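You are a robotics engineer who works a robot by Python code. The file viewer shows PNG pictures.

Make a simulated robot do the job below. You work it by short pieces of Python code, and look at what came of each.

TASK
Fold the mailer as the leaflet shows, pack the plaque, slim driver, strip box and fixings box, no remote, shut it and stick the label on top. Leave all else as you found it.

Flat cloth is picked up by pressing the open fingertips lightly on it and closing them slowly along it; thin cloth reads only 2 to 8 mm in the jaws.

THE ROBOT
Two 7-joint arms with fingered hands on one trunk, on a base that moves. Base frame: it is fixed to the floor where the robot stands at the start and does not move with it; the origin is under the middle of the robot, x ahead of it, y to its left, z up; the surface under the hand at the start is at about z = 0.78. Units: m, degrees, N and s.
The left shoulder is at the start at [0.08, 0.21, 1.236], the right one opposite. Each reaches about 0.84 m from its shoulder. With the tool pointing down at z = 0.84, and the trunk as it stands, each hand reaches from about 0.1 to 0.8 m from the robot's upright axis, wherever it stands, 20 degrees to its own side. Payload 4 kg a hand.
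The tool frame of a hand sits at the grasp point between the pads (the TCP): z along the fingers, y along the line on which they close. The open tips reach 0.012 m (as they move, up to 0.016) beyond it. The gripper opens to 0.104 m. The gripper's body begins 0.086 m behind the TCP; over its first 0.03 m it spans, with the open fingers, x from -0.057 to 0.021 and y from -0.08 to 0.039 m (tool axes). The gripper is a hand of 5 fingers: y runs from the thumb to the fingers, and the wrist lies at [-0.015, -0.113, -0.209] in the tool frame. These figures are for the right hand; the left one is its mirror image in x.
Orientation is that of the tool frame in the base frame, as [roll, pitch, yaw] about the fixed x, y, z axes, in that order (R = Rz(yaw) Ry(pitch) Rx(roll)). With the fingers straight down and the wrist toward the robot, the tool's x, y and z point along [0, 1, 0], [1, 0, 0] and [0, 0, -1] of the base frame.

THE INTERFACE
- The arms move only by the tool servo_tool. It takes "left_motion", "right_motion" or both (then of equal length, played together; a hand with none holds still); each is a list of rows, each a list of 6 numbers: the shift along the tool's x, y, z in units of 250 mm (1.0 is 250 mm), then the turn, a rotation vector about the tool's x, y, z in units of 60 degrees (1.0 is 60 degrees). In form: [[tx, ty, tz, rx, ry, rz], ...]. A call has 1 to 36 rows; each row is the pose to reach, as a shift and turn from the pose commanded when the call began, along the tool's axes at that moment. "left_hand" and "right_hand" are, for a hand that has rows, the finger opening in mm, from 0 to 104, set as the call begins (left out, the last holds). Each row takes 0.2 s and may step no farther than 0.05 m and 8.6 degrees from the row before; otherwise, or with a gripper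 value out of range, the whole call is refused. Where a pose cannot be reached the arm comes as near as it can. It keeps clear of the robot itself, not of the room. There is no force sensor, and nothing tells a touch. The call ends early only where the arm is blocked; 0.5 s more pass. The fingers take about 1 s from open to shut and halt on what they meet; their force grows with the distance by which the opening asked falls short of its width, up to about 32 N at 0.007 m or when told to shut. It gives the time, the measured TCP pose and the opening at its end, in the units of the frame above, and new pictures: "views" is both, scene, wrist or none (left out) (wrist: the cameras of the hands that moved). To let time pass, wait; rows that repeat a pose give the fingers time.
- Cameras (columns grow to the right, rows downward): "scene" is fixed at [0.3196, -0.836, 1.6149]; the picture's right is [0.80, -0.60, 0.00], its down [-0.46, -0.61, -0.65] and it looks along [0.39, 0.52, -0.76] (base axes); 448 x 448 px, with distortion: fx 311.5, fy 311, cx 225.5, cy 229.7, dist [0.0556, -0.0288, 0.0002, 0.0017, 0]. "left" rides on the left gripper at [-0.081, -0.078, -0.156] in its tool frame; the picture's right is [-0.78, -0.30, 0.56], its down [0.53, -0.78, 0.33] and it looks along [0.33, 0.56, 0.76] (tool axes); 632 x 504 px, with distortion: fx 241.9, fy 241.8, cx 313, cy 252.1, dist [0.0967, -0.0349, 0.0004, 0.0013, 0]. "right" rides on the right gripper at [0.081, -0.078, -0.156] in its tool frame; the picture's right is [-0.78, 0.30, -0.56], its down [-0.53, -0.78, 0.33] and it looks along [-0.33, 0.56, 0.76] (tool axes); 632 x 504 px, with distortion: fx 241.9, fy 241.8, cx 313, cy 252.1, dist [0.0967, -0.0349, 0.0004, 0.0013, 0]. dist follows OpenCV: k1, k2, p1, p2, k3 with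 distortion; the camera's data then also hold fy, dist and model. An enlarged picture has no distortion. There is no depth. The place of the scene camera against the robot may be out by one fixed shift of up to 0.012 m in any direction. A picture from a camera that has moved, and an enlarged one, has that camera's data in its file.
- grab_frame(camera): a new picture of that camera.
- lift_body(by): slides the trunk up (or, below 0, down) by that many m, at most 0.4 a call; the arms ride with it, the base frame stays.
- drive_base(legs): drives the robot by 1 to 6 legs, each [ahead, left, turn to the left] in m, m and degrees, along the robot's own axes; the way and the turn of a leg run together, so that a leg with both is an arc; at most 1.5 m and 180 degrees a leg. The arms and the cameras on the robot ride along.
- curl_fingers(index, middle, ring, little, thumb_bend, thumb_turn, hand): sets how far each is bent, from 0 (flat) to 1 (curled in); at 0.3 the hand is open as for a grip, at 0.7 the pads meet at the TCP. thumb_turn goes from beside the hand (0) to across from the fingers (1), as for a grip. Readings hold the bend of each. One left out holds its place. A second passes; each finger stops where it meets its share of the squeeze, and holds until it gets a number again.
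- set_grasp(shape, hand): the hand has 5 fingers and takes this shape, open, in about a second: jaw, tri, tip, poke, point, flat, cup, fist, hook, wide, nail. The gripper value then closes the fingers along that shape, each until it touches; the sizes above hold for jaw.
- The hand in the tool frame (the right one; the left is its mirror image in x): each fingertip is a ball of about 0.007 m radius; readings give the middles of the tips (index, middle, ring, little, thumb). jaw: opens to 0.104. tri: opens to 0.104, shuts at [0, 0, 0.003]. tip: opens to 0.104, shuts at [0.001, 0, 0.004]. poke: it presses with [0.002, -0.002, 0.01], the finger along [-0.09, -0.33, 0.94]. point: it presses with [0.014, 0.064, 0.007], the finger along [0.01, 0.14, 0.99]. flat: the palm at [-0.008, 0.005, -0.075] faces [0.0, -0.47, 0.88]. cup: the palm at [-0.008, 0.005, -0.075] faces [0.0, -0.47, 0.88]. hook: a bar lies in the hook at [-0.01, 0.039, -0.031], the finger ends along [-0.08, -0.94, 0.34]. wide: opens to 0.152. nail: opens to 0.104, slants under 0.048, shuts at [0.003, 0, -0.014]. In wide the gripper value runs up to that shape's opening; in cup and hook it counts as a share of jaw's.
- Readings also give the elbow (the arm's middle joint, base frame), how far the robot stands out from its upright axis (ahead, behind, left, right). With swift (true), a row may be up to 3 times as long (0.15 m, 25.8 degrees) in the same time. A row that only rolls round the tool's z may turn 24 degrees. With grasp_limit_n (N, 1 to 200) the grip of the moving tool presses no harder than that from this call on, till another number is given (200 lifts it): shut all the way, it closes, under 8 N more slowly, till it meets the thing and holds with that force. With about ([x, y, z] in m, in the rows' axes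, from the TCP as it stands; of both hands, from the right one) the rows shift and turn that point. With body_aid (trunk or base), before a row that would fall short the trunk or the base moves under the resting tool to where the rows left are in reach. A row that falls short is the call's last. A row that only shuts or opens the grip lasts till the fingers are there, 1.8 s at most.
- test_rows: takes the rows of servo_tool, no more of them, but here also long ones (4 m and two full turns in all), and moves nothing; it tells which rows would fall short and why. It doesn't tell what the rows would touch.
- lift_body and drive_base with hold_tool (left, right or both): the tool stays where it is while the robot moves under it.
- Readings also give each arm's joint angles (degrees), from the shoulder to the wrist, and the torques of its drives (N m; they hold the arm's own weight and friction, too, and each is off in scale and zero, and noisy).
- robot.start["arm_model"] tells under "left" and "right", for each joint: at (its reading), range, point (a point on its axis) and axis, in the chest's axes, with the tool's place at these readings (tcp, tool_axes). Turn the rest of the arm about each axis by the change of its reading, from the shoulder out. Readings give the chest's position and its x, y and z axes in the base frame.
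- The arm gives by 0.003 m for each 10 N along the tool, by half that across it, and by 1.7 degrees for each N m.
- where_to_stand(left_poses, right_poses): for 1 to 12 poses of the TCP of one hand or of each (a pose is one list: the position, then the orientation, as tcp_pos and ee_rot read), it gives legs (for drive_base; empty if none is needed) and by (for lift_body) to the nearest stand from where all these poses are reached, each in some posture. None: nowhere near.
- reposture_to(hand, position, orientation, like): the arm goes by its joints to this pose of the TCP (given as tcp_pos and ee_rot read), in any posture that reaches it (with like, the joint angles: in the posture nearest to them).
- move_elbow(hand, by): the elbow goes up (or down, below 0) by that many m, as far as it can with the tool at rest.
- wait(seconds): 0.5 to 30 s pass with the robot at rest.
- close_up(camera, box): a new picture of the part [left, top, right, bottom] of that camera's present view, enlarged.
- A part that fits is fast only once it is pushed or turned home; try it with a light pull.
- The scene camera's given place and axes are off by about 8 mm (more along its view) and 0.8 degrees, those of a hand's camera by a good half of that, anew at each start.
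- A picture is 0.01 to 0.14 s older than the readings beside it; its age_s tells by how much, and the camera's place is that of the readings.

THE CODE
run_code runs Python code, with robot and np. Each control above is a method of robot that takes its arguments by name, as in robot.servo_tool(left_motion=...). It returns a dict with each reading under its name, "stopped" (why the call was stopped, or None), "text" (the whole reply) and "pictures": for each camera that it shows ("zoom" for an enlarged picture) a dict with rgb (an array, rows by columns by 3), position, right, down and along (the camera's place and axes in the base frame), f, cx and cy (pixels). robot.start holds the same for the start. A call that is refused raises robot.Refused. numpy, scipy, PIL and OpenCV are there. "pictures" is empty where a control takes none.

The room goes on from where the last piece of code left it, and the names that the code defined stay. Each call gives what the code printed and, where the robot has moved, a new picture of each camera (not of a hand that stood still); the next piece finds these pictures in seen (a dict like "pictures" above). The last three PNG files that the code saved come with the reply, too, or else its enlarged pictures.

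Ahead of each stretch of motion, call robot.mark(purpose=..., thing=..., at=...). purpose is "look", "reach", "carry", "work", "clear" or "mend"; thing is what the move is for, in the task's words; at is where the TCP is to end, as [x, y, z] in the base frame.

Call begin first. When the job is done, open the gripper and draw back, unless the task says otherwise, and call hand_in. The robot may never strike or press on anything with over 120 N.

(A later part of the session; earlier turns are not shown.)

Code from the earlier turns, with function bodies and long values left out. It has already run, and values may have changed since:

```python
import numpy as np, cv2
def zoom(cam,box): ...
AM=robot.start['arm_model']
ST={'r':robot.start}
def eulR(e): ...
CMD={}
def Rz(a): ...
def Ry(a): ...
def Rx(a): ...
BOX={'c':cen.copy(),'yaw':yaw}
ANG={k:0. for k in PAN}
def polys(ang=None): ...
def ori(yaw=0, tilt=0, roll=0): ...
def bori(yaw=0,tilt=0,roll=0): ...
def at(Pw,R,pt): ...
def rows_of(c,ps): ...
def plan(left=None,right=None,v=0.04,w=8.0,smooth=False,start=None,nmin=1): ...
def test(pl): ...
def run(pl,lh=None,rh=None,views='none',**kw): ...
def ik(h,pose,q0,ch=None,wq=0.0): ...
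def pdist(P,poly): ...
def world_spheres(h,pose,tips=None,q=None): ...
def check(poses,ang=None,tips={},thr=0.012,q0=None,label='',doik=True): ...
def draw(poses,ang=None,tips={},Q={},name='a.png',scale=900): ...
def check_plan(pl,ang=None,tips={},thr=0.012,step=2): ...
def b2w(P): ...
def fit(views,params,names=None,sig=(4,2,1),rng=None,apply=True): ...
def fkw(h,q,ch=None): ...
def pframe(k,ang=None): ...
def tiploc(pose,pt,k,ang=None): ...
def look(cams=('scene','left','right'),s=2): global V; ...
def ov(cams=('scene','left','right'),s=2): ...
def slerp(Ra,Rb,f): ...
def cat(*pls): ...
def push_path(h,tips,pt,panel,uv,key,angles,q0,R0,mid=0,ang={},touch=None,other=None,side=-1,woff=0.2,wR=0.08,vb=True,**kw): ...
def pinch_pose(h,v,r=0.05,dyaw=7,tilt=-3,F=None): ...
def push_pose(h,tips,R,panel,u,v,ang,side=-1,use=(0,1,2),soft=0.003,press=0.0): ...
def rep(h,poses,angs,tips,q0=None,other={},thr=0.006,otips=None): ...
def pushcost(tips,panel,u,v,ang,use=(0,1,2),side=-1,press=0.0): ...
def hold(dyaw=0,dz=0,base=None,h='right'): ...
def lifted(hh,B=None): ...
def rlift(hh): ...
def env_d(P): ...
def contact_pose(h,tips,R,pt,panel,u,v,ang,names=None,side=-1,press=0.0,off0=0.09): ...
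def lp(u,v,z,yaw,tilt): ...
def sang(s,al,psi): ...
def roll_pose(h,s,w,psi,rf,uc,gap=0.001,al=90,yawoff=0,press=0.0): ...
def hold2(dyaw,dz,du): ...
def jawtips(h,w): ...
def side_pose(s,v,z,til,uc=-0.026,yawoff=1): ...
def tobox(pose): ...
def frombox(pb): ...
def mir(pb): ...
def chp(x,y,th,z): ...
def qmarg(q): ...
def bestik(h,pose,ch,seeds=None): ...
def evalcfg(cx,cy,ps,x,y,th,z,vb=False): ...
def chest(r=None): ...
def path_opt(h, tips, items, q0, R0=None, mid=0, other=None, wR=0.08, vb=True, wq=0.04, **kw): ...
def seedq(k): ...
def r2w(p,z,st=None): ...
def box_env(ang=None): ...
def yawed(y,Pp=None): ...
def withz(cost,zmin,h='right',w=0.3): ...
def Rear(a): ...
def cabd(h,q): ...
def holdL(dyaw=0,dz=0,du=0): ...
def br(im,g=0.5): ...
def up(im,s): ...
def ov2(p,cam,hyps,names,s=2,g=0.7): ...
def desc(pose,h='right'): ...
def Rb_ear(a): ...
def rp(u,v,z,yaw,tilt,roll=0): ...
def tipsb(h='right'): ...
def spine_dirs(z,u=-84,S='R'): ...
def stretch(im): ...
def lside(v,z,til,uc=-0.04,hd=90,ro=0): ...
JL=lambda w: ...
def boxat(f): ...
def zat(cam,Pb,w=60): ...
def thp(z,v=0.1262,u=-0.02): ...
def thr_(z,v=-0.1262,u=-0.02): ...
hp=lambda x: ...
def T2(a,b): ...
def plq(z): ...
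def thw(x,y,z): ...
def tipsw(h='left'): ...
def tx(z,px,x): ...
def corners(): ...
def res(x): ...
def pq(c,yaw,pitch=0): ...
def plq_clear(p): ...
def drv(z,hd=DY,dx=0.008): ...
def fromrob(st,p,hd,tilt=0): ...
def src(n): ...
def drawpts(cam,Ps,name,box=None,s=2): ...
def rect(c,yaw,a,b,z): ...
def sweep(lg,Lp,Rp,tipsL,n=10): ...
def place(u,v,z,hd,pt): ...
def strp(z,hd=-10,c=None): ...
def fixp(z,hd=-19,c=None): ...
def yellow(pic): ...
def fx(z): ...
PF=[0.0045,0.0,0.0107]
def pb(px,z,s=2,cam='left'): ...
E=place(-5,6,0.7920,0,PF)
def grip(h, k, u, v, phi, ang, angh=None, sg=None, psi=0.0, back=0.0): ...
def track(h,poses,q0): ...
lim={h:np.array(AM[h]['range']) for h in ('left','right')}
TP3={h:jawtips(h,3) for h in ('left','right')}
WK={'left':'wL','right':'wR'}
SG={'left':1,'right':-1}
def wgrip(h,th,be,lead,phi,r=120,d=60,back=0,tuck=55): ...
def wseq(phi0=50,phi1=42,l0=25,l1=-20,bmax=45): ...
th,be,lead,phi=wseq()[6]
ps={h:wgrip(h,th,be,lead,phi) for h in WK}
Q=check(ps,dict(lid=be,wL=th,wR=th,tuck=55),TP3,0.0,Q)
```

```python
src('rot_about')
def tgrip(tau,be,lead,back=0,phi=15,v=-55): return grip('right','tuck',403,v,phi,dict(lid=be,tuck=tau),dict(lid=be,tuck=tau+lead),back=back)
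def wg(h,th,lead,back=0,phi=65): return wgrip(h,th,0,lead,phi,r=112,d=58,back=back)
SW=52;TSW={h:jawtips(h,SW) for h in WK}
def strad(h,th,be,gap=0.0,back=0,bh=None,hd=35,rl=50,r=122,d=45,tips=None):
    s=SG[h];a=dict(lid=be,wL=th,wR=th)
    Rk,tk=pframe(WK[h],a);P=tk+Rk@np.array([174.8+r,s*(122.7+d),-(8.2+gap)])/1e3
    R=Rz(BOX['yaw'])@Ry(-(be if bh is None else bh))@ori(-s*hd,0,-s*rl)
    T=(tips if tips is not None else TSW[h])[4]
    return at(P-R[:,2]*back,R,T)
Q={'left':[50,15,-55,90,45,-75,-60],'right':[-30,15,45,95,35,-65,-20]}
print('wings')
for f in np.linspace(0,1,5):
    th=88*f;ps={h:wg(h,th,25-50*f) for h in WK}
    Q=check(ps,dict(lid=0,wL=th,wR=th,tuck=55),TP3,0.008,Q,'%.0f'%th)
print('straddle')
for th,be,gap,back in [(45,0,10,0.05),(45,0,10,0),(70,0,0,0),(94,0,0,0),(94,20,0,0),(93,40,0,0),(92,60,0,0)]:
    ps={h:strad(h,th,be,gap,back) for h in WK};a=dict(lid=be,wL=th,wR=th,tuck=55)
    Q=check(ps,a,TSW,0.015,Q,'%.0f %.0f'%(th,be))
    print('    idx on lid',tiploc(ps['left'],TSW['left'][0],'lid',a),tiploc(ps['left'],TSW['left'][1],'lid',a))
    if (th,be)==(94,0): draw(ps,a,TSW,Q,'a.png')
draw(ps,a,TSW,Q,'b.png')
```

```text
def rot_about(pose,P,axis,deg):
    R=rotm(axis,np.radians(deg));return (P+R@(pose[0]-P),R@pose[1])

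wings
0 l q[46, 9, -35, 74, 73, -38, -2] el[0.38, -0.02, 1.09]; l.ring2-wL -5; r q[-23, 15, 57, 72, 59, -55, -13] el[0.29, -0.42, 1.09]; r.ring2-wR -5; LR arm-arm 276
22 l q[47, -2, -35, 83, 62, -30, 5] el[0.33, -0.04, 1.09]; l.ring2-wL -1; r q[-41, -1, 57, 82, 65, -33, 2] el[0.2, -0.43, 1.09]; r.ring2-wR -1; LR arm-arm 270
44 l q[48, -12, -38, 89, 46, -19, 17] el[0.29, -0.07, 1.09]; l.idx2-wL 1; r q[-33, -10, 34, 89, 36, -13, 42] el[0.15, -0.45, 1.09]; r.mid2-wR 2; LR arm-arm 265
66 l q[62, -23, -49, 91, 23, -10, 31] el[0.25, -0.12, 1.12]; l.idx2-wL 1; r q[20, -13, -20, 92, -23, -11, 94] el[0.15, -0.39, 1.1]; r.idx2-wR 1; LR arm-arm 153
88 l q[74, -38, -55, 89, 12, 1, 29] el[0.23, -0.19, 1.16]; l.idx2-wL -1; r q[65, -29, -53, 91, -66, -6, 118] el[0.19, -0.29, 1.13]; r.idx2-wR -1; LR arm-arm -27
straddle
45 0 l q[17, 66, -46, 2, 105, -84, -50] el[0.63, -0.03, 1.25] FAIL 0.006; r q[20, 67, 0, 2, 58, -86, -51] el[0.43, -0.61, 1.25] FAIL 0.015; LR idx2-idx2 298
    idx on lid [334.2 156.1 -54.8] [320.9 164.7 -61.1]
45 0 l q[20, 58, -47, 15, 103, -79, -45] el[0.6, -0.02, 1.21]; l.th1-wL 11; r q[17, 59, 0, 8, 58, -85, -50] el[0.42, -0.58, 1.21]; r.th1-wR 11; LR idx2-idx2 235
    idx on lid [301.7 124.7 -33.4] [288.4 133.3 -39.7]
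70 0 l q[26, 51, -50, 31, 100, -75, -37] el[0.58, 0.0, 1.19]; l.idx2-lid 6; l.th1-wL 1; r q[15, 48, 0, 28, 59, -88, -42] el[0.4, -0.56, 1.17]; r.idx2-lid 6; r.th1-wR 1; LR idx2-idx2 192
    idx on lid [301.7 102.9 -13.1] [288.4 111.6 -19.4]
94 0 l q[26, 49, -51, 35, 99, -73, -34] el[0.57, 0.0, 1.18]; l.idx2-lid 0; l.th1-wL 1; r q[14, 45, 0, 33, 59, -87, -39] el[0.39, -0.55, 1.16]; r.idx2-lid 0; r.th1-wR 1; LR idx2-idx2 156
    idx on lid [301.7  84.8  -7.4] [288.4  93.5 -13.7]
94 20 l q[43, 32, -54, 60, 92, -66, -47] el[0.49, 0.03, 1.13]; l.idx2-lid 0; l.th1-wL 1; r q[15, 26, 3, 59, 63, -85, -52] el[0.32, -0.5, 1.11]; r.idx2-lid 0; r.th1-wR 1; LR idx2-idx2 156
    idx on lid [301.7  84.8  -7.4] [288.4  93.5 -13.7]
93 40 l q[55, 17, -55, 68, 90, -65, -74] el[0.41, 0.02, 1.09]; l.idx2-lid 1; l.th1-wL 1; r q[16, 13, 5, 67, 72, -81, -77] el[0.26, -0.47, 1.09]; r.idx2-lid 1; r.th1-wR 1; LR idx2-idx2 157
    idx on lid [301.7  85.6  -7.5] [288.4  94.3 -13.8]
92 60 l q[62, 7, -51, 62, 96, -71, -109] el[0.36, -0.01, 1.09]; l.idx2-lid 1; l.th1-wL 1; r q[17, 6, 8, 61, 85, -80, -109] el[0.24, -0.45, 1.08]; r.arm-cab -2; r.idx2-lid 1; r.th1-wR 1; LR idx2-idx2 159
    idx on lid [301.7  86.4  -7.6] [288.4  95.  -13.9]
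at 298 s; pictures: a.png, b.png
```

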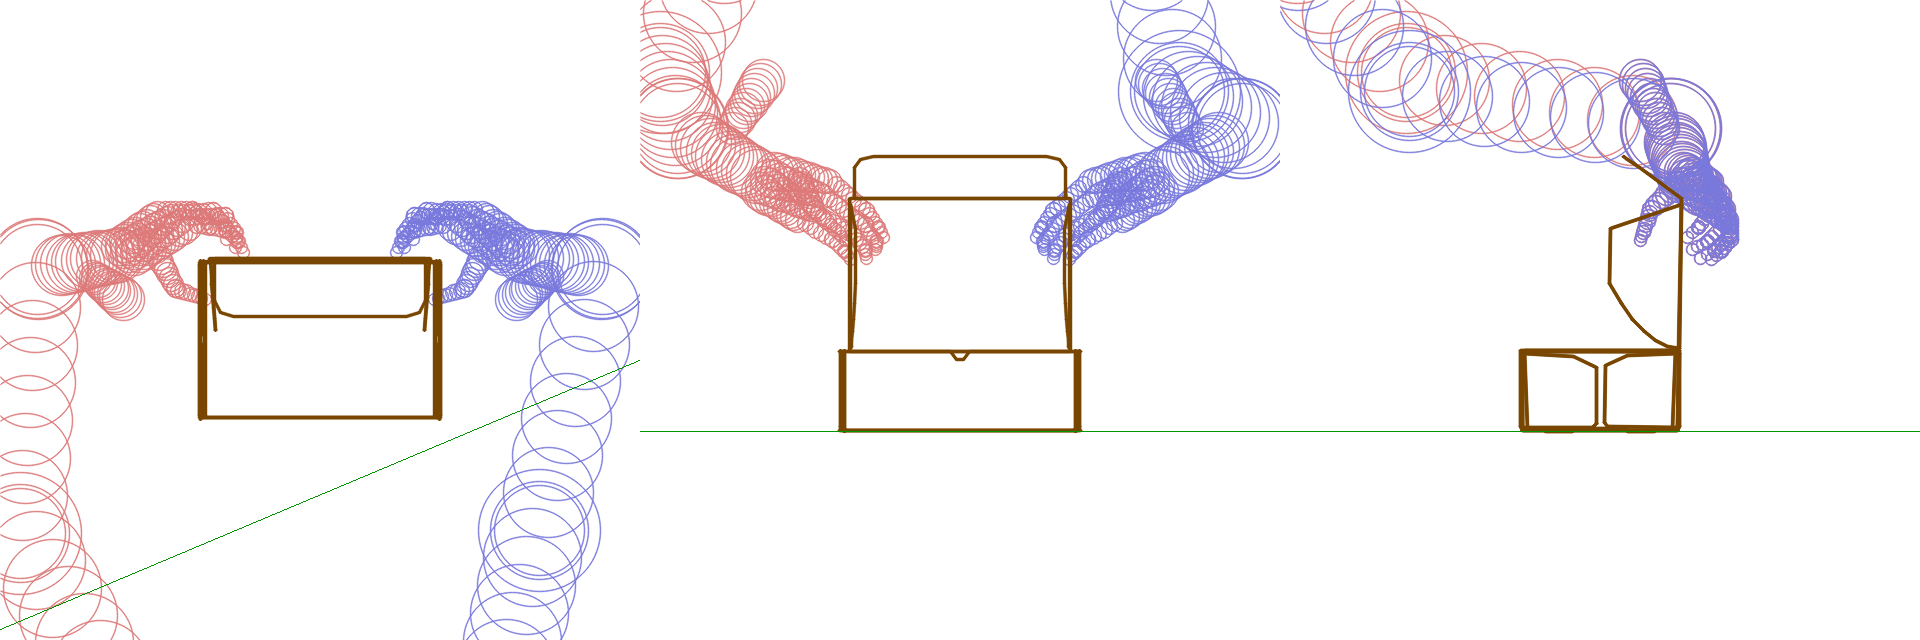

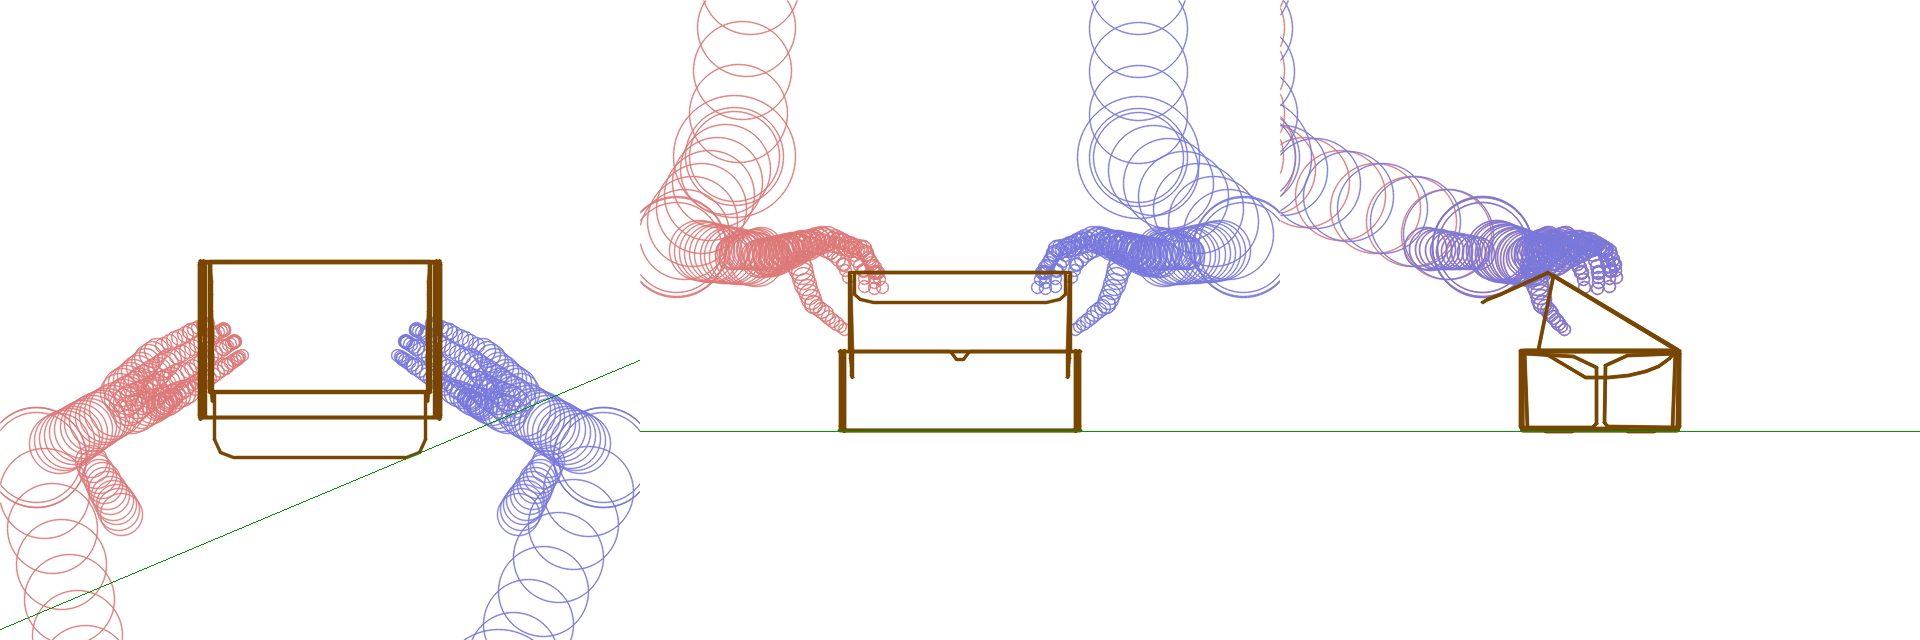

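```python
def strad(h,th,be,gap=0.0,back=0,bh=None,hd=35,rl=50,tl=0,r=122,d=45,w=52):
    s=SG[h];a=dict(lid=be,wL=th,wR=th)
    Rk,tk=pframe(WK[h],a);P=tk+Rk@np.array([174.8+r,s*(122.7+d),-(8.2+gap)])/1e3
    R=Rz(BOX['yaw'])@Ry(-(be if bh is None else bh)-tl)@ori(-s*hd,0,-s*rl)
    return at(P-R[:,2]*back,R,jawtips(h,w)[4])
from scipy.optimize import brentq
def clear_by_part(h,pose,tips,a,ks):
    S,N=world_spheres(h,pose,tips);P=polys(a);o={}
    for k in ks:
        d=pdist(S[:,:3],P[k])-S[:,3]
        for n in set(N): 
            o[(n,k)]=d[N==n].min()*1000
    return o
for hd in (15,22,30):
  for rl in (40,55):
    for tl in (0,12,24):
        a=dict(lid=0,wL=94,wR=94,tuck=55)
        f=lambda w:max(tiploc(strad('left',94,0,hd=hd,rl=rl,tl=tl,w=w),t,'lid',a)[2] for t in jawtips('left',w)[:3])+8.2
        try: w=brentq(f,20,104)
        except: continue
        p=strad('left',94,0,hd=hd,rl=rl,tl=tl,w=w);T=jawtips('left',w)
        o=clear_by_part('left',p,T,a,['lid','wL','tuck']);o={k:v for k,v in o.items() if k not in (('idx2','lid'),('th1','wL'),('mid2','lid'))};km=min(o,key=o.get)
        qs=[ik(h,strad(h,45,0,10,0.02,hd=hd,rl=rl,tl=tl,w=w),{'left':[50,15,-55,90,45,-75,-60],'right':[-30,15,45,95,35,-65,-20]}[h])[0] for h in WK]
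        pe=strad('right',92,60,bh=35,hd=hd,rl=rl,tl=tl,w=w);qe=ik('right',pe,qs[1])[0]
        print(hd,rl,tl,'w %.0f'%w,'idx',tiploc(p,T[0],'lid',a),'clear',km,round(o[km]),'q4',[int(q[3]) for q in qs],'cab',cabd('right',qe),qe.round().astype(int))
```

```text
15 40 0 w 41 idx [300.8 107.4  -8.2] clear (np.str_('mid2'), 'wL') 4 q4 [58, 56] cab -0.001 [-34  -2  53  70  88 -59 -82]
15 40 12 w 43 idx [312.2 106.9  -8.2] clear (np.str_('mid2'), 'wL') 6 q4 [65, 63] cab -0.017 [ -34   -4   51   65  103  -61 -101]
15 40 24 w 48 idx [324.9 105.6  -8.2] clear (np.str_('idx1'), 'tuck') 3 q4 [70, 68] cab -0.02 [ -32   -3   51   59  112  -69 -119]
15 55 0 w 41 idx [302.1 108.4  -8.2] clear (np.str_('mid2'), 'wL') 4 q4 [42, 39] cab 0.004 [-16  14  59  53  70 -85 -82]
15 55 12 w 43 idx [313.5 107.8  -8.2] clear (np.str_('mid2'), 'wL') 7 q4 [48, 45] cab -0.005 [-14  13  58  49  77 -88 -96]
15 55 24 w 49 idx [326.3 106.4  -8.2] clear (np.str_('idx1'), 'lid') 5 q4 [51, 49] cab -0.008 [  -9   14   57   44   80  -94 -110]
22 40 0 w 44 idx [300.8 100.   -8.2] clear (np.str_('mid2'), 'wL') 9 q4 [50, 48] cab 0.009 [-30   2  53  70  78 -66 -81]
22 40 12 w 46 idx [312.2  99.2  -8.2] clear (np.str_('idx1'), 'lid') 8 q4 [59, 57] cab -0.006 [-31  -2  52  67  93 -65 -99]
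22 40 24 w 52 idx [324.9  97.2  -8.2] clear (np.str_('idx1'), 'tuck') 3 q4 [66, 64] cab -0.016 [ -30   -2   51   62  104  -69 -117]
22 55 0 w 44 idx [302.1 101.   -8.2] clear (np.str_('mid2'), 'wL') 10 q4 [30, 26] cab 0.019 [-13  17  56  53  63 -88 -83]
22 55 12 w 46 idx [313.5 100.1  -8.2] clear (np.str_('idx1'), 'lid') 9 q4 [40, 36] cab 0.008 [-12  15  55  52  71 -89 -95]
22 55 24 w 52 idx [326.3  98.   -8.2] clear (np.str_('idx1'), 'lid') 6 q4 [46, 43] cab -0.001 [ -11   14   55   49   77  -93 -109]
30 40 0 w 49 idx [300.8  90.4  -8.2] clear (np.str_('idx1'), 'lid') 11 q4 [40, 37] cab 0.027 [-25   6  51  70  68 -73 -82]
30 40 12 w 52 idx [312.2  89.2  -8.2] clear (np.str_('idx1'), 'lid') 8 q4 [52, 50] cab 0.006 [-28   2  51  69  82 -69 -97]
30 40 24 w 57 idx [324.9  86.5  -8.2] clear (np.str_('idx1'), 'tuck') 3 q4 [61, 59] cab -0.007 [ -29   -1   49   66   95  -69 -114]
30 55 0 w 49 idx [302.1  91.5  -8.2] clear (np.str_('idx1'), 'lid') 13 q4 [10, 2] cab 0.039 [-11  20  54  53  55 -91 -83]
30 55 12 w 51 idx [313.5  90.2  -8.2] clear (np.str_('idx1'), 'lid') 10 q4 [28, 24] cab 0.023 [-11  16  52  54  65 -91 -95]
30 55 24 w 57 idx [326.3  87.2  -8.2] clear (np.str_('idx1'), 'lid') 6 q4 [39, 35] cab 0.011 [ -12   14   52   54   72  -92 -107]
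at 298 s; pictures: none, as the robot has not moved
```

```python
def wg(h,th,lead,back=0,phi=50): return wgrip(h,th,0,lead,phi,r=116,d=59,back=back)
A0=dict(lid=0.5,wL=0,wR=0,tuck=0)
T95=np.array(ST['r']['left_fingertips']);T40R=jawtips('right',40)
Lpre=wg('left',0,25,back=0.085)
Lw=[place(-5,6,0.85,0,PF)+(0.03,),(b2w([-0.025,0.035,0.135]),bori(-8,0,-5)),(b2w([-0.015,0.165,0.20]),slerp(bori(-8,0,-5),Lpre[1],0.6)),Lpre]
Rg=tgrip(0,0.5,25)
def up_(p,dz): return (p[0]+np.array([0,0,dz]),p[1])
Rw=[(np.array([0.45,-0.55,1.10]),slerp(CMD['right'][1],Rg[1],0.2),0.02),(b2w([0.0,-0.085,0.385]),slerp(CMD['right'][1],Rg[1],0.8)),up_(Rg,0.045)+(0.03,)]
pl=plan(left=Lw,right=Rw,v=0.04,smooth=True)
print(len(pl['left']))
Q=check_plan(pl,A0,{'left':T95,'right':T40R},thr=0.02,step=1)
test(pl)
for f in np.linspace(0,1,7):
    tau=97*f;be=10*f
    Q=check({'left':Lpre,'right':tgrip(tau,be,25-45*f)},dict(lid=be,tuck=tau),{'left':T95,'right':TP3['right']},0.015,Q,'%.0f'%tau)
```

```text
13
0 l q[101, -46, -73, 61, -55, -22, 3] el[0.31, -0.26, 1.18]; l.th1-F 19; l.mid1-B 19; l.mid0-lid 19; r q[-23, -38, 48, 137, 44, -72, -23] el[0.03, -0.44, 1.16]; LR arm-cam 117
1 l q[98, -48, -74, 67, -52, -26, -1] el[0.3, -0.26, 1.19]; l.th1-F 20; l.mid1-B 19; l.mid0-lid 19; r q[-26, -34, 51, 138, 44, -76, -21] el[0.05, -0.45, 1.14]; LR arm-cam 117
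2 l q[95, -47, -75, 75, -39, -33, -13] el[0.29, -0.25, 1.18]; l.th1-F 16; r q[-29, -29, 55, 138, 42, -80, -19] el[0.07, -0.45, 1.13]; LR arm-arm 126
3 l q[91, -44, -75, 86, -25, -43, -24] el[0.27, -0.24, 1.17]; r q[-34, -22, 59, 139, 39, -85, -17] el[0.1, -0.46, 1.11]; LR arm-arm 129
4 l q[89, -41, -73, 93, -15, -49, -28] el[0.27, -0.23, 1.16]; r q[-38, -16, 60, 139, 36, -87, -14] el[0.13, -0.45, 1.1]; LR arm-arm 129
5 l q[89, -39, -69, 98, -6, -53, -29] el[0.27, -0.22, 1.16]; r q[-43, -8, 59, 138, 27, -89, -11] el[0.17, -0.45, 1.09]; LR arm-arm 120
6 l q[91, -37, -66, 101, 3, -58, -30] el[0.29, -0.21, 1.15]; r q[-48, 1, 56, 137, 17, -90, -7] el[0.21, -0.43, 1.08]; LR arm-arm 101
7 l q[96, -34, -65, 102, 11, -63, -29] el[0.3, -0.21, 1.14]; r q[-52, 9, 52, 133, 7, -88, -5] el[0.24, -0.41, 1.09]; LR arm-arm 81
8 l q[101, -30, -67, 102, 17, -67, -26] el[0.32, -0.2, 1.13]; r q[-54, 15, 49, 128, 1, -83, -3] el[0.27, -0.39, 1.09]; LR arm-arm 70
9 l q[106, -25, -71, 102, 23, -69, -20] el[0.33, -0.17, 1.12]; r q[-54, 18, 48, 123, -1, -78, -2] el[0.28, -0.38, 1.1]; LR arm-arm 78
10 l q[107, -5, -85, 100, 34, -62, 2] el[0.34, -0.07, 1.09]; l.idx2-wL 19; r q[-53, 21, 47, 117, -3, -73, -2] el[0.3, -0.37, 1.1]; LR arm-arm 170
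11 l q[88, 14, -78, 97, 45, -52, 21] el[0.36, 0.03, 1.09]; r q[-52, 24, 47, 111, -3, -67, -2] el[0.31, -0.37, 1.1]; LR cam-cam 234
12 l q[80, 22, -73, 92, 51, -47, 28] el[0.39, 0.06, 1.11]; r q[-51, 25, 47, 105, -3, -61, -2] el[0.31, -0.37, 1.11]; LR cam-cam 247
every row is in reach
left fingertips at the last pose, as now bent (base frame): [[0.862, -0.171, 1.044], [0.862, -0.159, 1.032], [0.859, -0.146, 1.021], [0.854, -0.124, 1.021], [0.753, -0.178, 1.042]]
right fingertips at the last pose, as now bent (base frame): [[0.759, -0.462, 1.153], [0.755, -0.478, 1.149], [0.751, -0.494, 1.149], [0.744, -0.51, 1.157], [0.718, -0.455, 1.134]]
0 l q[80, 22, -73, 92, 51, -47, 28] el[0.39, 0.06, 1.11]; r q[-53, 20, 49, 101, -1, -53, -1] el[0.29, -0.38, 1.1]; r.idx2-tuck 0; LR cam-cam 242
16 l q[80, 22, -73, 92, 51, -47, 28] el[0.39, 0.06, 1.11]; r q[-63, 5, 50, 105, -3, -36, 12] el[0.22, -0.42, 1.09]; r.idx2-tuck 1; LR cam-cam 248
32 l q[80, 22, -73, 92, 51, -47, 28] el[0.39, 0.06, 1.11]; r q[-60, -8, 37, 105, -32, -19, 48] el[0.17, -0.47, 1.09]; r.idx2-tuck 1; LR th1-idx2 261
48 l q[80, 22, -73, 92, 51, -47, 28] el[0.39, 0.06, 1.11]; r q[-40, -13, 16, 99, -115, -14, 127] el[0.14, -0.47, 1.1]; r.idx2-tuck 1; LR th1-idx2 257
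65 l q[80, 22, -73, 92, 51, -47, 28] el[0.39, 0.06, 1.11]; r q[-59, -16, 27, 89, -138, -35, 152] el[0.14, -0.5, 1.1]; r.mid2-tuck 1; LR th1-idx2 255
81 l q[80, 22, -73, 92, 51, -47, 28] el[0.39, 0.06, 1.11]; r q[-69, -14, 33, 75, -148, -54, 162] el[0.16, -0.5, 1.1]; r.mid2-tuck 1; LR th1-idx2 254
97 l q[80, 22, -73, 92, 51, -47, 28] el[0.39, 0.06, 1.11]; r q[-85, -7, 53, 57, -161, -72, 170] el[0.19, -0.48, 1.09]; r.mid2-tuck -0; LR th1-idx2 254
at 298 s; pictures: scene
```

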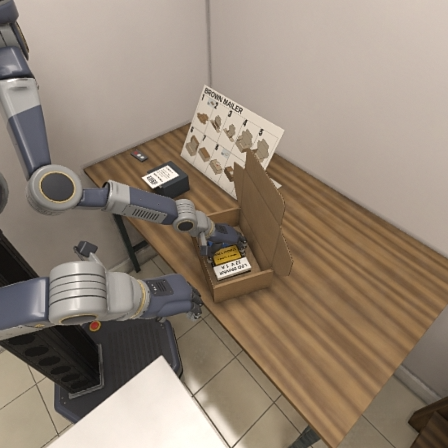

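```python
def tseq(phi,v,n=10,pk=97,l1=-20,bmax=10): return [tgrip(pk*f,bmax*f,25+(l1-25)*f,phi=phi,v=v) for f in np.linspace(0,1,n)]
for phi,v in ((0,-40),(15,-55),(25,-70),(35,-85),(45,-92),(55,-95)):
    S=tseq(phi,v,13)
    pre=plan(right=[(b2w([0.0,-0.1,0.385]),slerp(CMD['right'][1],S[0][1],0.8)),S[0]],v=0.049,w=8.4)['right']
    r=robot.test_rows(right_motion=rows_of(CMD['right'],pre+S[1:]+S[-2:6:-1]))
    Qs=track('right',pre+S,ST['r']['right_joint angles'])[len(pre):]
    print(phi,r['text'].split('\n')[0]);print('   ',Qs[::2,4:7].round().astype(int).tolist(),Qs[-1].round().astype(int),'cab',min(cabd('right',q[:7]) for q in Qs))
```

```text
0 right hand would fall short: row 21 (row 21: the arm would meet the other arm; short by 0.004 m and 2.0 degrees; another posture of the arm reaches the last pose; with body_aid the robot looks for a place from which the rows are in reach)
    [[-28, -57, 18], [-38, -46, 34], [-61, -38, 61], [-92, -40, 95], [-116, -49, 120], [-133, -63, 137], [-150, -77, 151]] [ -65    1   29   53 -150  -77  151    0] cab 0.093
15 every row is in reach
    [[0, -53, 4], [-3, -36, 14], [-29, -18, 44], [-118, -13, 130], [-141, -34, 154], [-150, -53, 163], [-162, -71, 170]] [ -82   -6   51   57 -162  -71  170    0] cab 0.087
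25 every row is in reach
    [[20, -54, -8], [28, -35, -9], [40, -13, -16], [52, 16, -20], [45, 38, -13], [35, 57, -7], [20, 73, 0]] [-102  -15   65   56   20   73    0    0] cab 0.038
35 every row is in reach
    [[37, -59, -19], [54, -43, -29], [84, -27, -54], [126, -28, -100], [144, -43, -125], [150, -60, -138], [147, -80, -146]] [ -22    1   29   52  147  -80 -146    0] cab 0.039
45 every row is in reach
    [[48, -66, -28], [66, -56, -40], [92, -45, -60], [120, -44, -89], [134, -56, -110], [133, -73, -122], [118, -94, -131]] [ -30   11   61   45  118  -94 -131    0] cab 0.02
55 every row is in reach
    [[55, -74, -33], [70, -70, -46], [86, -68, -62], [101, -70, -79], [106, -80, -95], [103, -95, -109], [94, -108, -125]] [ -16   22   67   36   94 -108 -125    0] cab 0.031
at 298 s; pictures: scene
```

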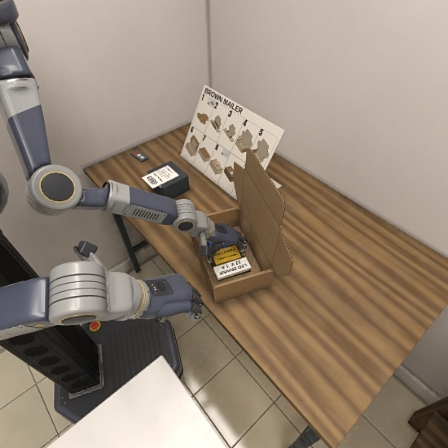

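```python
TPH,TV=40,-86
Rg=tgrip(0,0.5,25,phi=TPH,v=TV)
Rpre=tgrip(0,0.5,25,back=0.045,phi=TPH,v=TV)
Rw=[(np.array([0.45,-0.555,1.09]),slerp(CMD['right'][1],Rg[1],0.25),0.025),(b2w([0.01,-0.135,0.365]),slerp(CMD['right'][1],Rg[1],0.8)),Rpre+(0.03,)]
pl=plan(left=Lw,right=Rw,v=0.04,smooth=True)
Q=check_plan(pl,A0,{'left':T95,'right':T40R},thr=0.02,step=2)
t=test(pl)
if t['text'].startswith('every'):
    robot.mark(purpose='reach',thing='mailer lid: tuck flap',at=[float(x) for x in Rg[0]])
    run(pl,rh=40)
    look();fit([(V[c],c) for c in V],['x','y','yaw','lid','tuck','wL','wR'],apply=True);ov()
```

```text
0 l q[100, -46, -73, 62, -55, -23, 2] el[0.31, -0.26, 1.18]; l.th1-F 20; l.mid1-B 19; l.mid0-lid 19; r q[-24, -36, 51, 135, 47, -73, -24] el[0.04, -0.44, 1.15]; LR arm-cam 124
2 l q[92, -44, -76, 81, -30, -39, -18] el[0.28, -0.24, 1.17]; r q[-32, -25, 62, 133, 51, -82, -21] el[0.09, -0.45, 1.12]; LR arm-arm 128
4 l q[88, -38, -70, 97, -6, -53, -27] el[0.27, -0.21, 1.15]; r q[-44, -7, 74, 129, 47, -90, -19] el[0.18, -0.44, 1.09]; LR arm-arm 120
6 l q[96, -31, -66, 102, 13, -64, -27] el[0.3, -0.2, 1.13]; r q[-47, 17, 76, 122, 34, -94, -23] el[0.29, -0.38, 1.1]; LR arm-arm 56
8 l q[107, -16, -77, 101, 29, -67, -9] el[0.34, -0.13, 1.1]; r q[-46, 25, 74, 112, 33, -85, -25] el[0.33, -0.37, 1.11]; LR arm-arm 102
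10 l q[81, 25, -77, 92, 52, -45, 30] el[0.4, 0.07, 1.11]; r q[-43, 30, 74, 99, 37, -77, -30] el[0.35, -0.36, 1.12]; r.mid2-tuck 20; LR arm-arm 274
every row is in reach
left fingertips at the last pose, as now bent (base frame): [[0.862, -0.171, 1.044], [0.862, -0.159, 1.032], [0.859, -0.146, 1.021], [0.854, -0.124, 1.021], [0.753, -0.178, 1.042]]
right fingertips at the last pose, as now bent (base frame): [[0.725, -0.515, 1.142], [0.725, -0.528, 1.132], [0.724, -0.544, 1.126], [0.72, -0.563, 1.126], [0.685, -0.508, 1.12]]
t 301.4 stopped None
left tcp [0.8062, -0.1691, 1.0401] rot [-178.6, 49.6, 97.5] w 0.0939 elbow [0.389, 0.0473, 1.0997] q [78.6, 19.2, -69.4, 92.8, 50.1, -49.0, 25.8]
right tcp [0.7024, -0.5144, 1.1304] rot [149.3, -35.5, 90.4] w 0.0395 elbow [0.3326, -0.3766, 1.1104] q [-40.9, 25.2, 68.0, 99.7, 39.8, -73.8, -26.7]
base [0.2181, -0.2117, -18.7] chest [0.2189, -0.2133, 1.386]
 err left [ 0.7  1.9 -3.4] 0.04 tau [-0.6, 4.37, 1.52, 5.07, 0.66, 0.68, -0.06]
 err right [ 0.2  2.  -1.7] 0.34 tau [0.34, 5.93, -3.23, 4.16, 1.0, 0.66, -0.07]
["left joints allow a turn about the tool's z of: [160.0, -170.0]", "right joints allow a turn about the tool's z of: [230.0, -170.0]"]
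fit [ 0.6684 -0.381   0.7825] {'yaw': -18.34, 'roll': 0.0, 'pitch': 0.0} {'lid': -0.2, 'tuck': -0.5, 'wL': -0.4, 'wR': 1.5} 2203.3
at 301 s; pictures: scene, right, left, s.png, l.png, r.png
```

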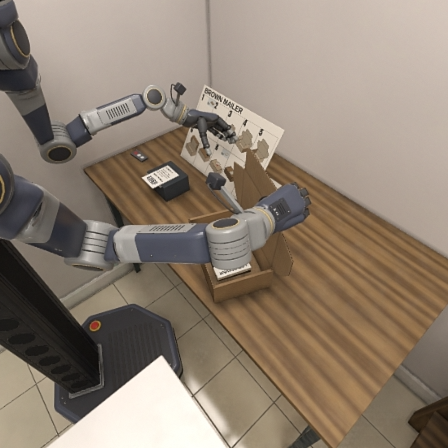

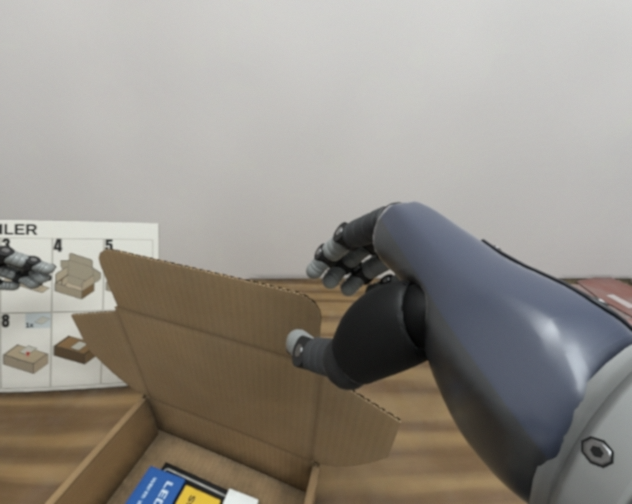

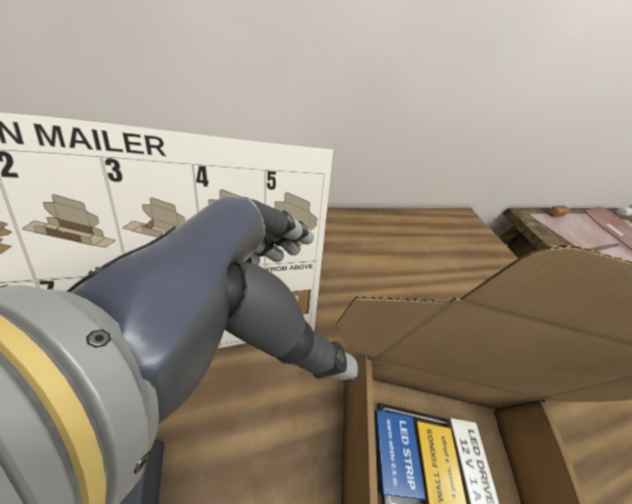

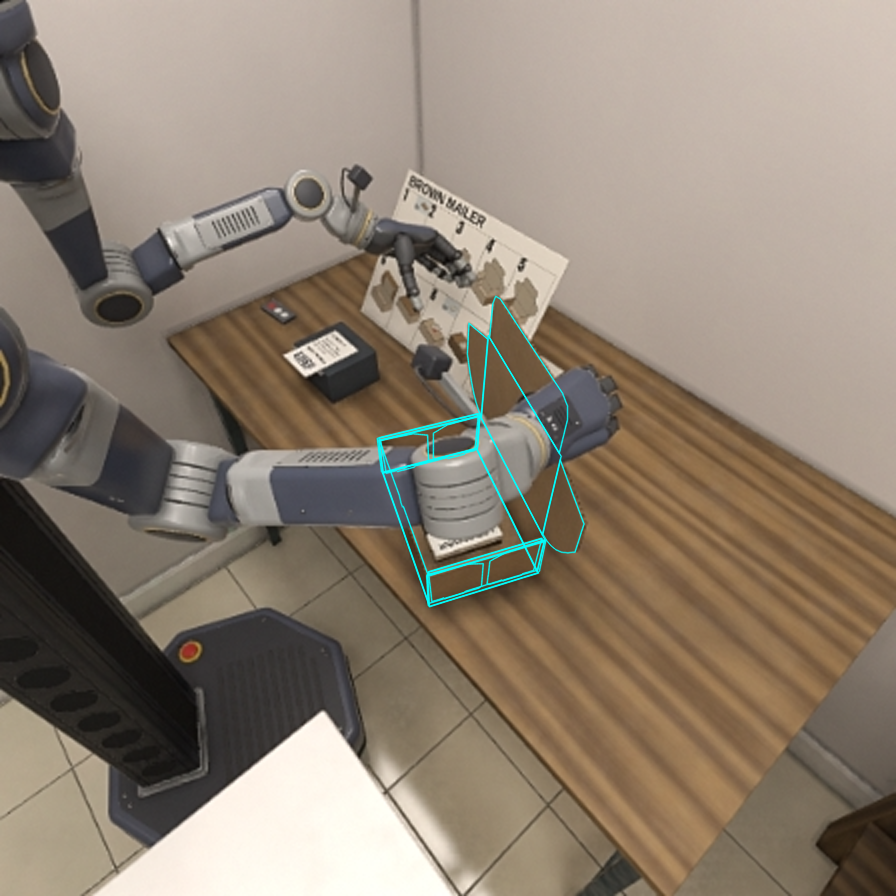

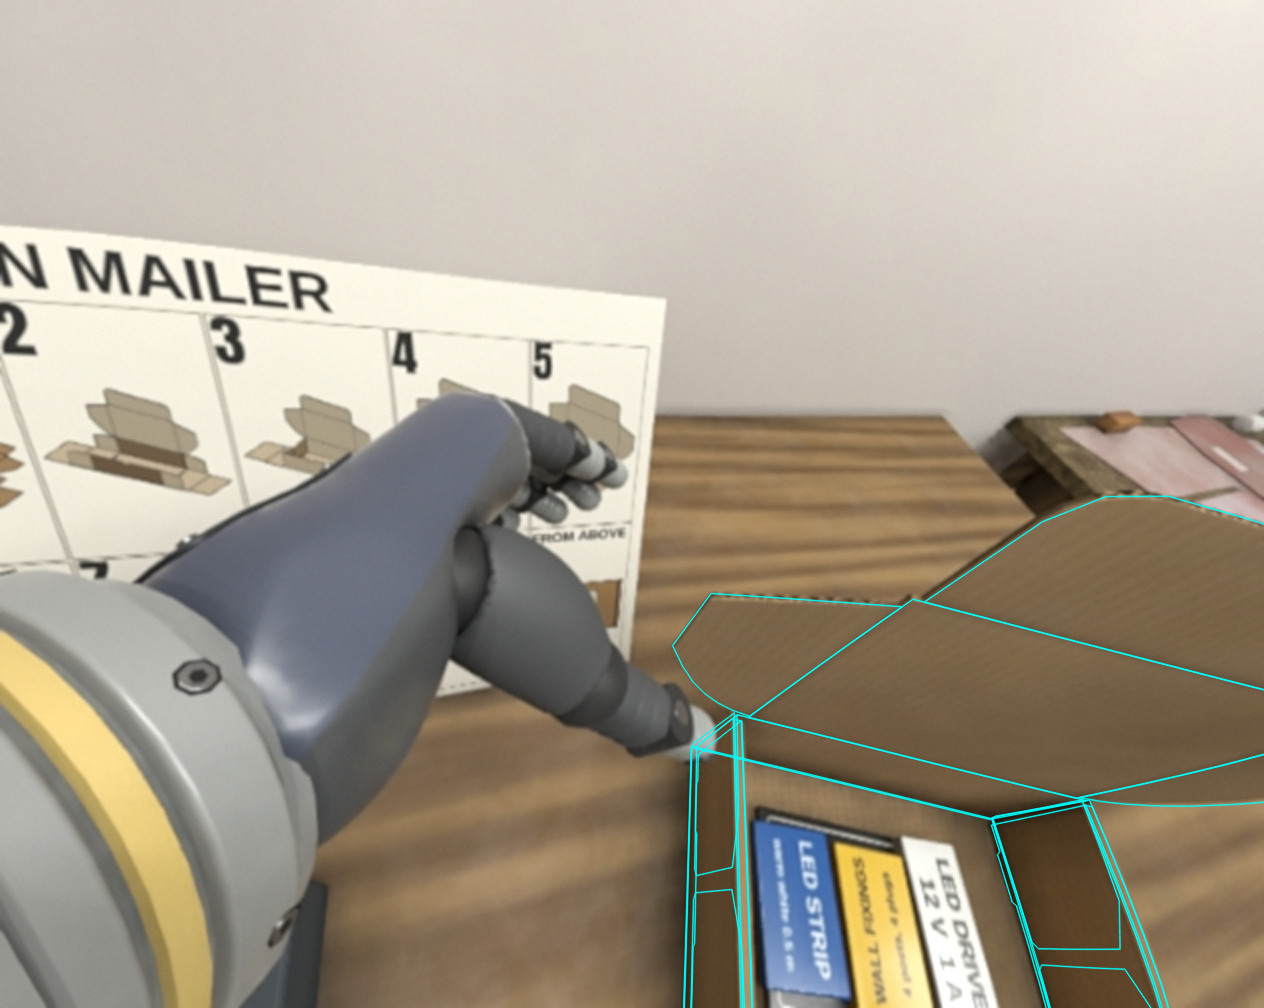

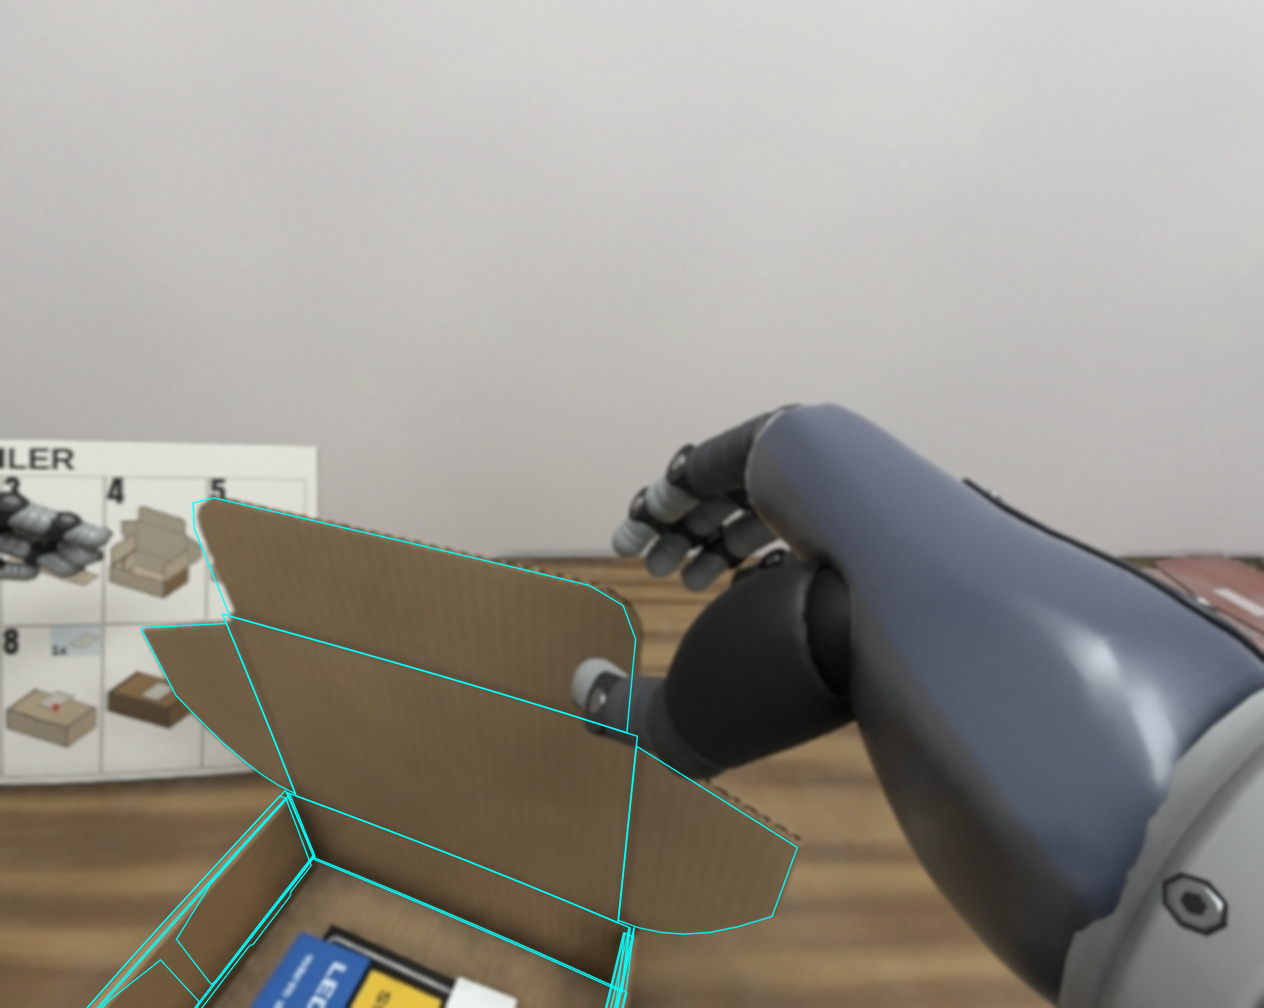

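```python
ANG.update(lid=0,tuck=0,wL=0,wR=0)
Rg=tgrip(0,0,25,phi=TPH,v=TV)
Rm=grip('right','tuck',403+23,TV-19,TPH,dict(lid=0,tuck=0),dict(lid=0,tuck=25))
pl=plan(right=[Rm,Rg],v=0.018,smooth=True)
for p_ in pl['right']: check({'right':p_},None,{'right':T40R},0.02,doik=False)
run(pl)
print([tiploc((np.array(ST['r']['right_tcp_pos']),eulR(ST['r']['right_ee_rot'])),np.array(t),'tuck') for t in ST['r']['right_fingertips']])
run({'right':[Rg]},rh=0,grasp_limit_n=18)
def tl_(h,k,ang=None): 
    pm=(np.array(ST['r'][h+'_tcp_pos']),eulR(ST['r'][h+'_ee_rot']));return np.array([tiploc(pm,np.array(t),k,ang) for t in ST['r'][h+'_fingertips']])
print(tl_('right','tuck'),ST['r']['right_fingertips'])
look();fit([(V[c],c) for c in V],['lid','tuck'],apply=False);ov(['left','right'])
```

```text
r.th1-tuck 20
 r.th1-tuck 17
 r.idx2-tuck 16
t 303.2 stopped None
left tcp [0.8065, -0.1689, 1.0399] rot [-178.6, 49.6, 97.5] w 0.0939 elbow [0.3893, 0.0506, 1.1016] q [78.6, 19.2, -69.4, 92.8, 50.1, -49.0, 25.8]
right tcp [0.7289, -0.4928, 1.0989] rot [150.1, -35.7, 90.5] w 0.0395 elbow [0.3244, -0.3713, 1.1092] q [-44.1, 24.7, 67.1, 93.2, 40.1, -66.0, -28.9]
base [0.2181, -0.2117, -18.7] chest [0.2192, -0.2132, 1.386]
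 err right [ 2.6  0.3 -1.8] 0.37 tau [0.15, 5.93, -3.27, 4.83, 0.93, 0.52, -0.02]
["right joints allow a turn about the tool's z of: [220.0, -160.0]"]
[array([415.4, -79.3, -24.9]), array([405.9, -92.5, -30.8]), array([ 399.8, -107.9,  -33.4]), array([ 399.8, -127.9,  -35.2]), array([389.8, -85.7,  23.3])]
t 305.1 stopped None
left tcp [0.8065, -0.1689, 1.0397] rot [-178.6, 49.6, 97.5] w 0.0939 elbow [0.3893, 0.0506, 1.1016] q [78.6, 19.2, -69.4, 92.8, 50.1, -49.0, 25.8]
right tcp [0.7289, -0.4926, 1.0987] rot [150.2, -35.7, 90.4] w 0.0 elbow [0.3257, -0.3709, 1.1078] q [-44.1, 24.7, 67.1, 93.2, 39.9, -66.1, -28.8]
base [0.218, -0.2117, -18.6] chest [0.2192, -0.213, 1.3859]
 err right [ 2.6  0.5 -2. ] 0.41 tau [-0.33, 5.77, -2.91, 4.85, 1.22, 1.0, -0.08]
["right joints allow a turn about the tool's z of: [220.0, -160.0]"]
[[ 407.   -79.1   -6.9]
 [ 394.6  -92.5   -7. ]
 [ 387.5 -107.2   -9.5]
 [ 387.9 -127.6  -10.3]
 [ 397.7  -84.6    6.3]] [[0.0065, 0.0067, 0.0043], [-0.011, 0.0015, 0.0045], [-0.0271, 0.0008, 0.0008], [-0.0427, 0.0016, -0.0122], [0.0005, -0.0092, 0.0031]]
fit [ 0.6684 -0.381   0.7825] {'yaw': -18.34, 'roll': 0.0, 'pitch': 0.0} {'lid': 0.2, 'tuck': 1.1} 2128.4
at 305 s; pictures: scene, right, l.png, r.png
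```

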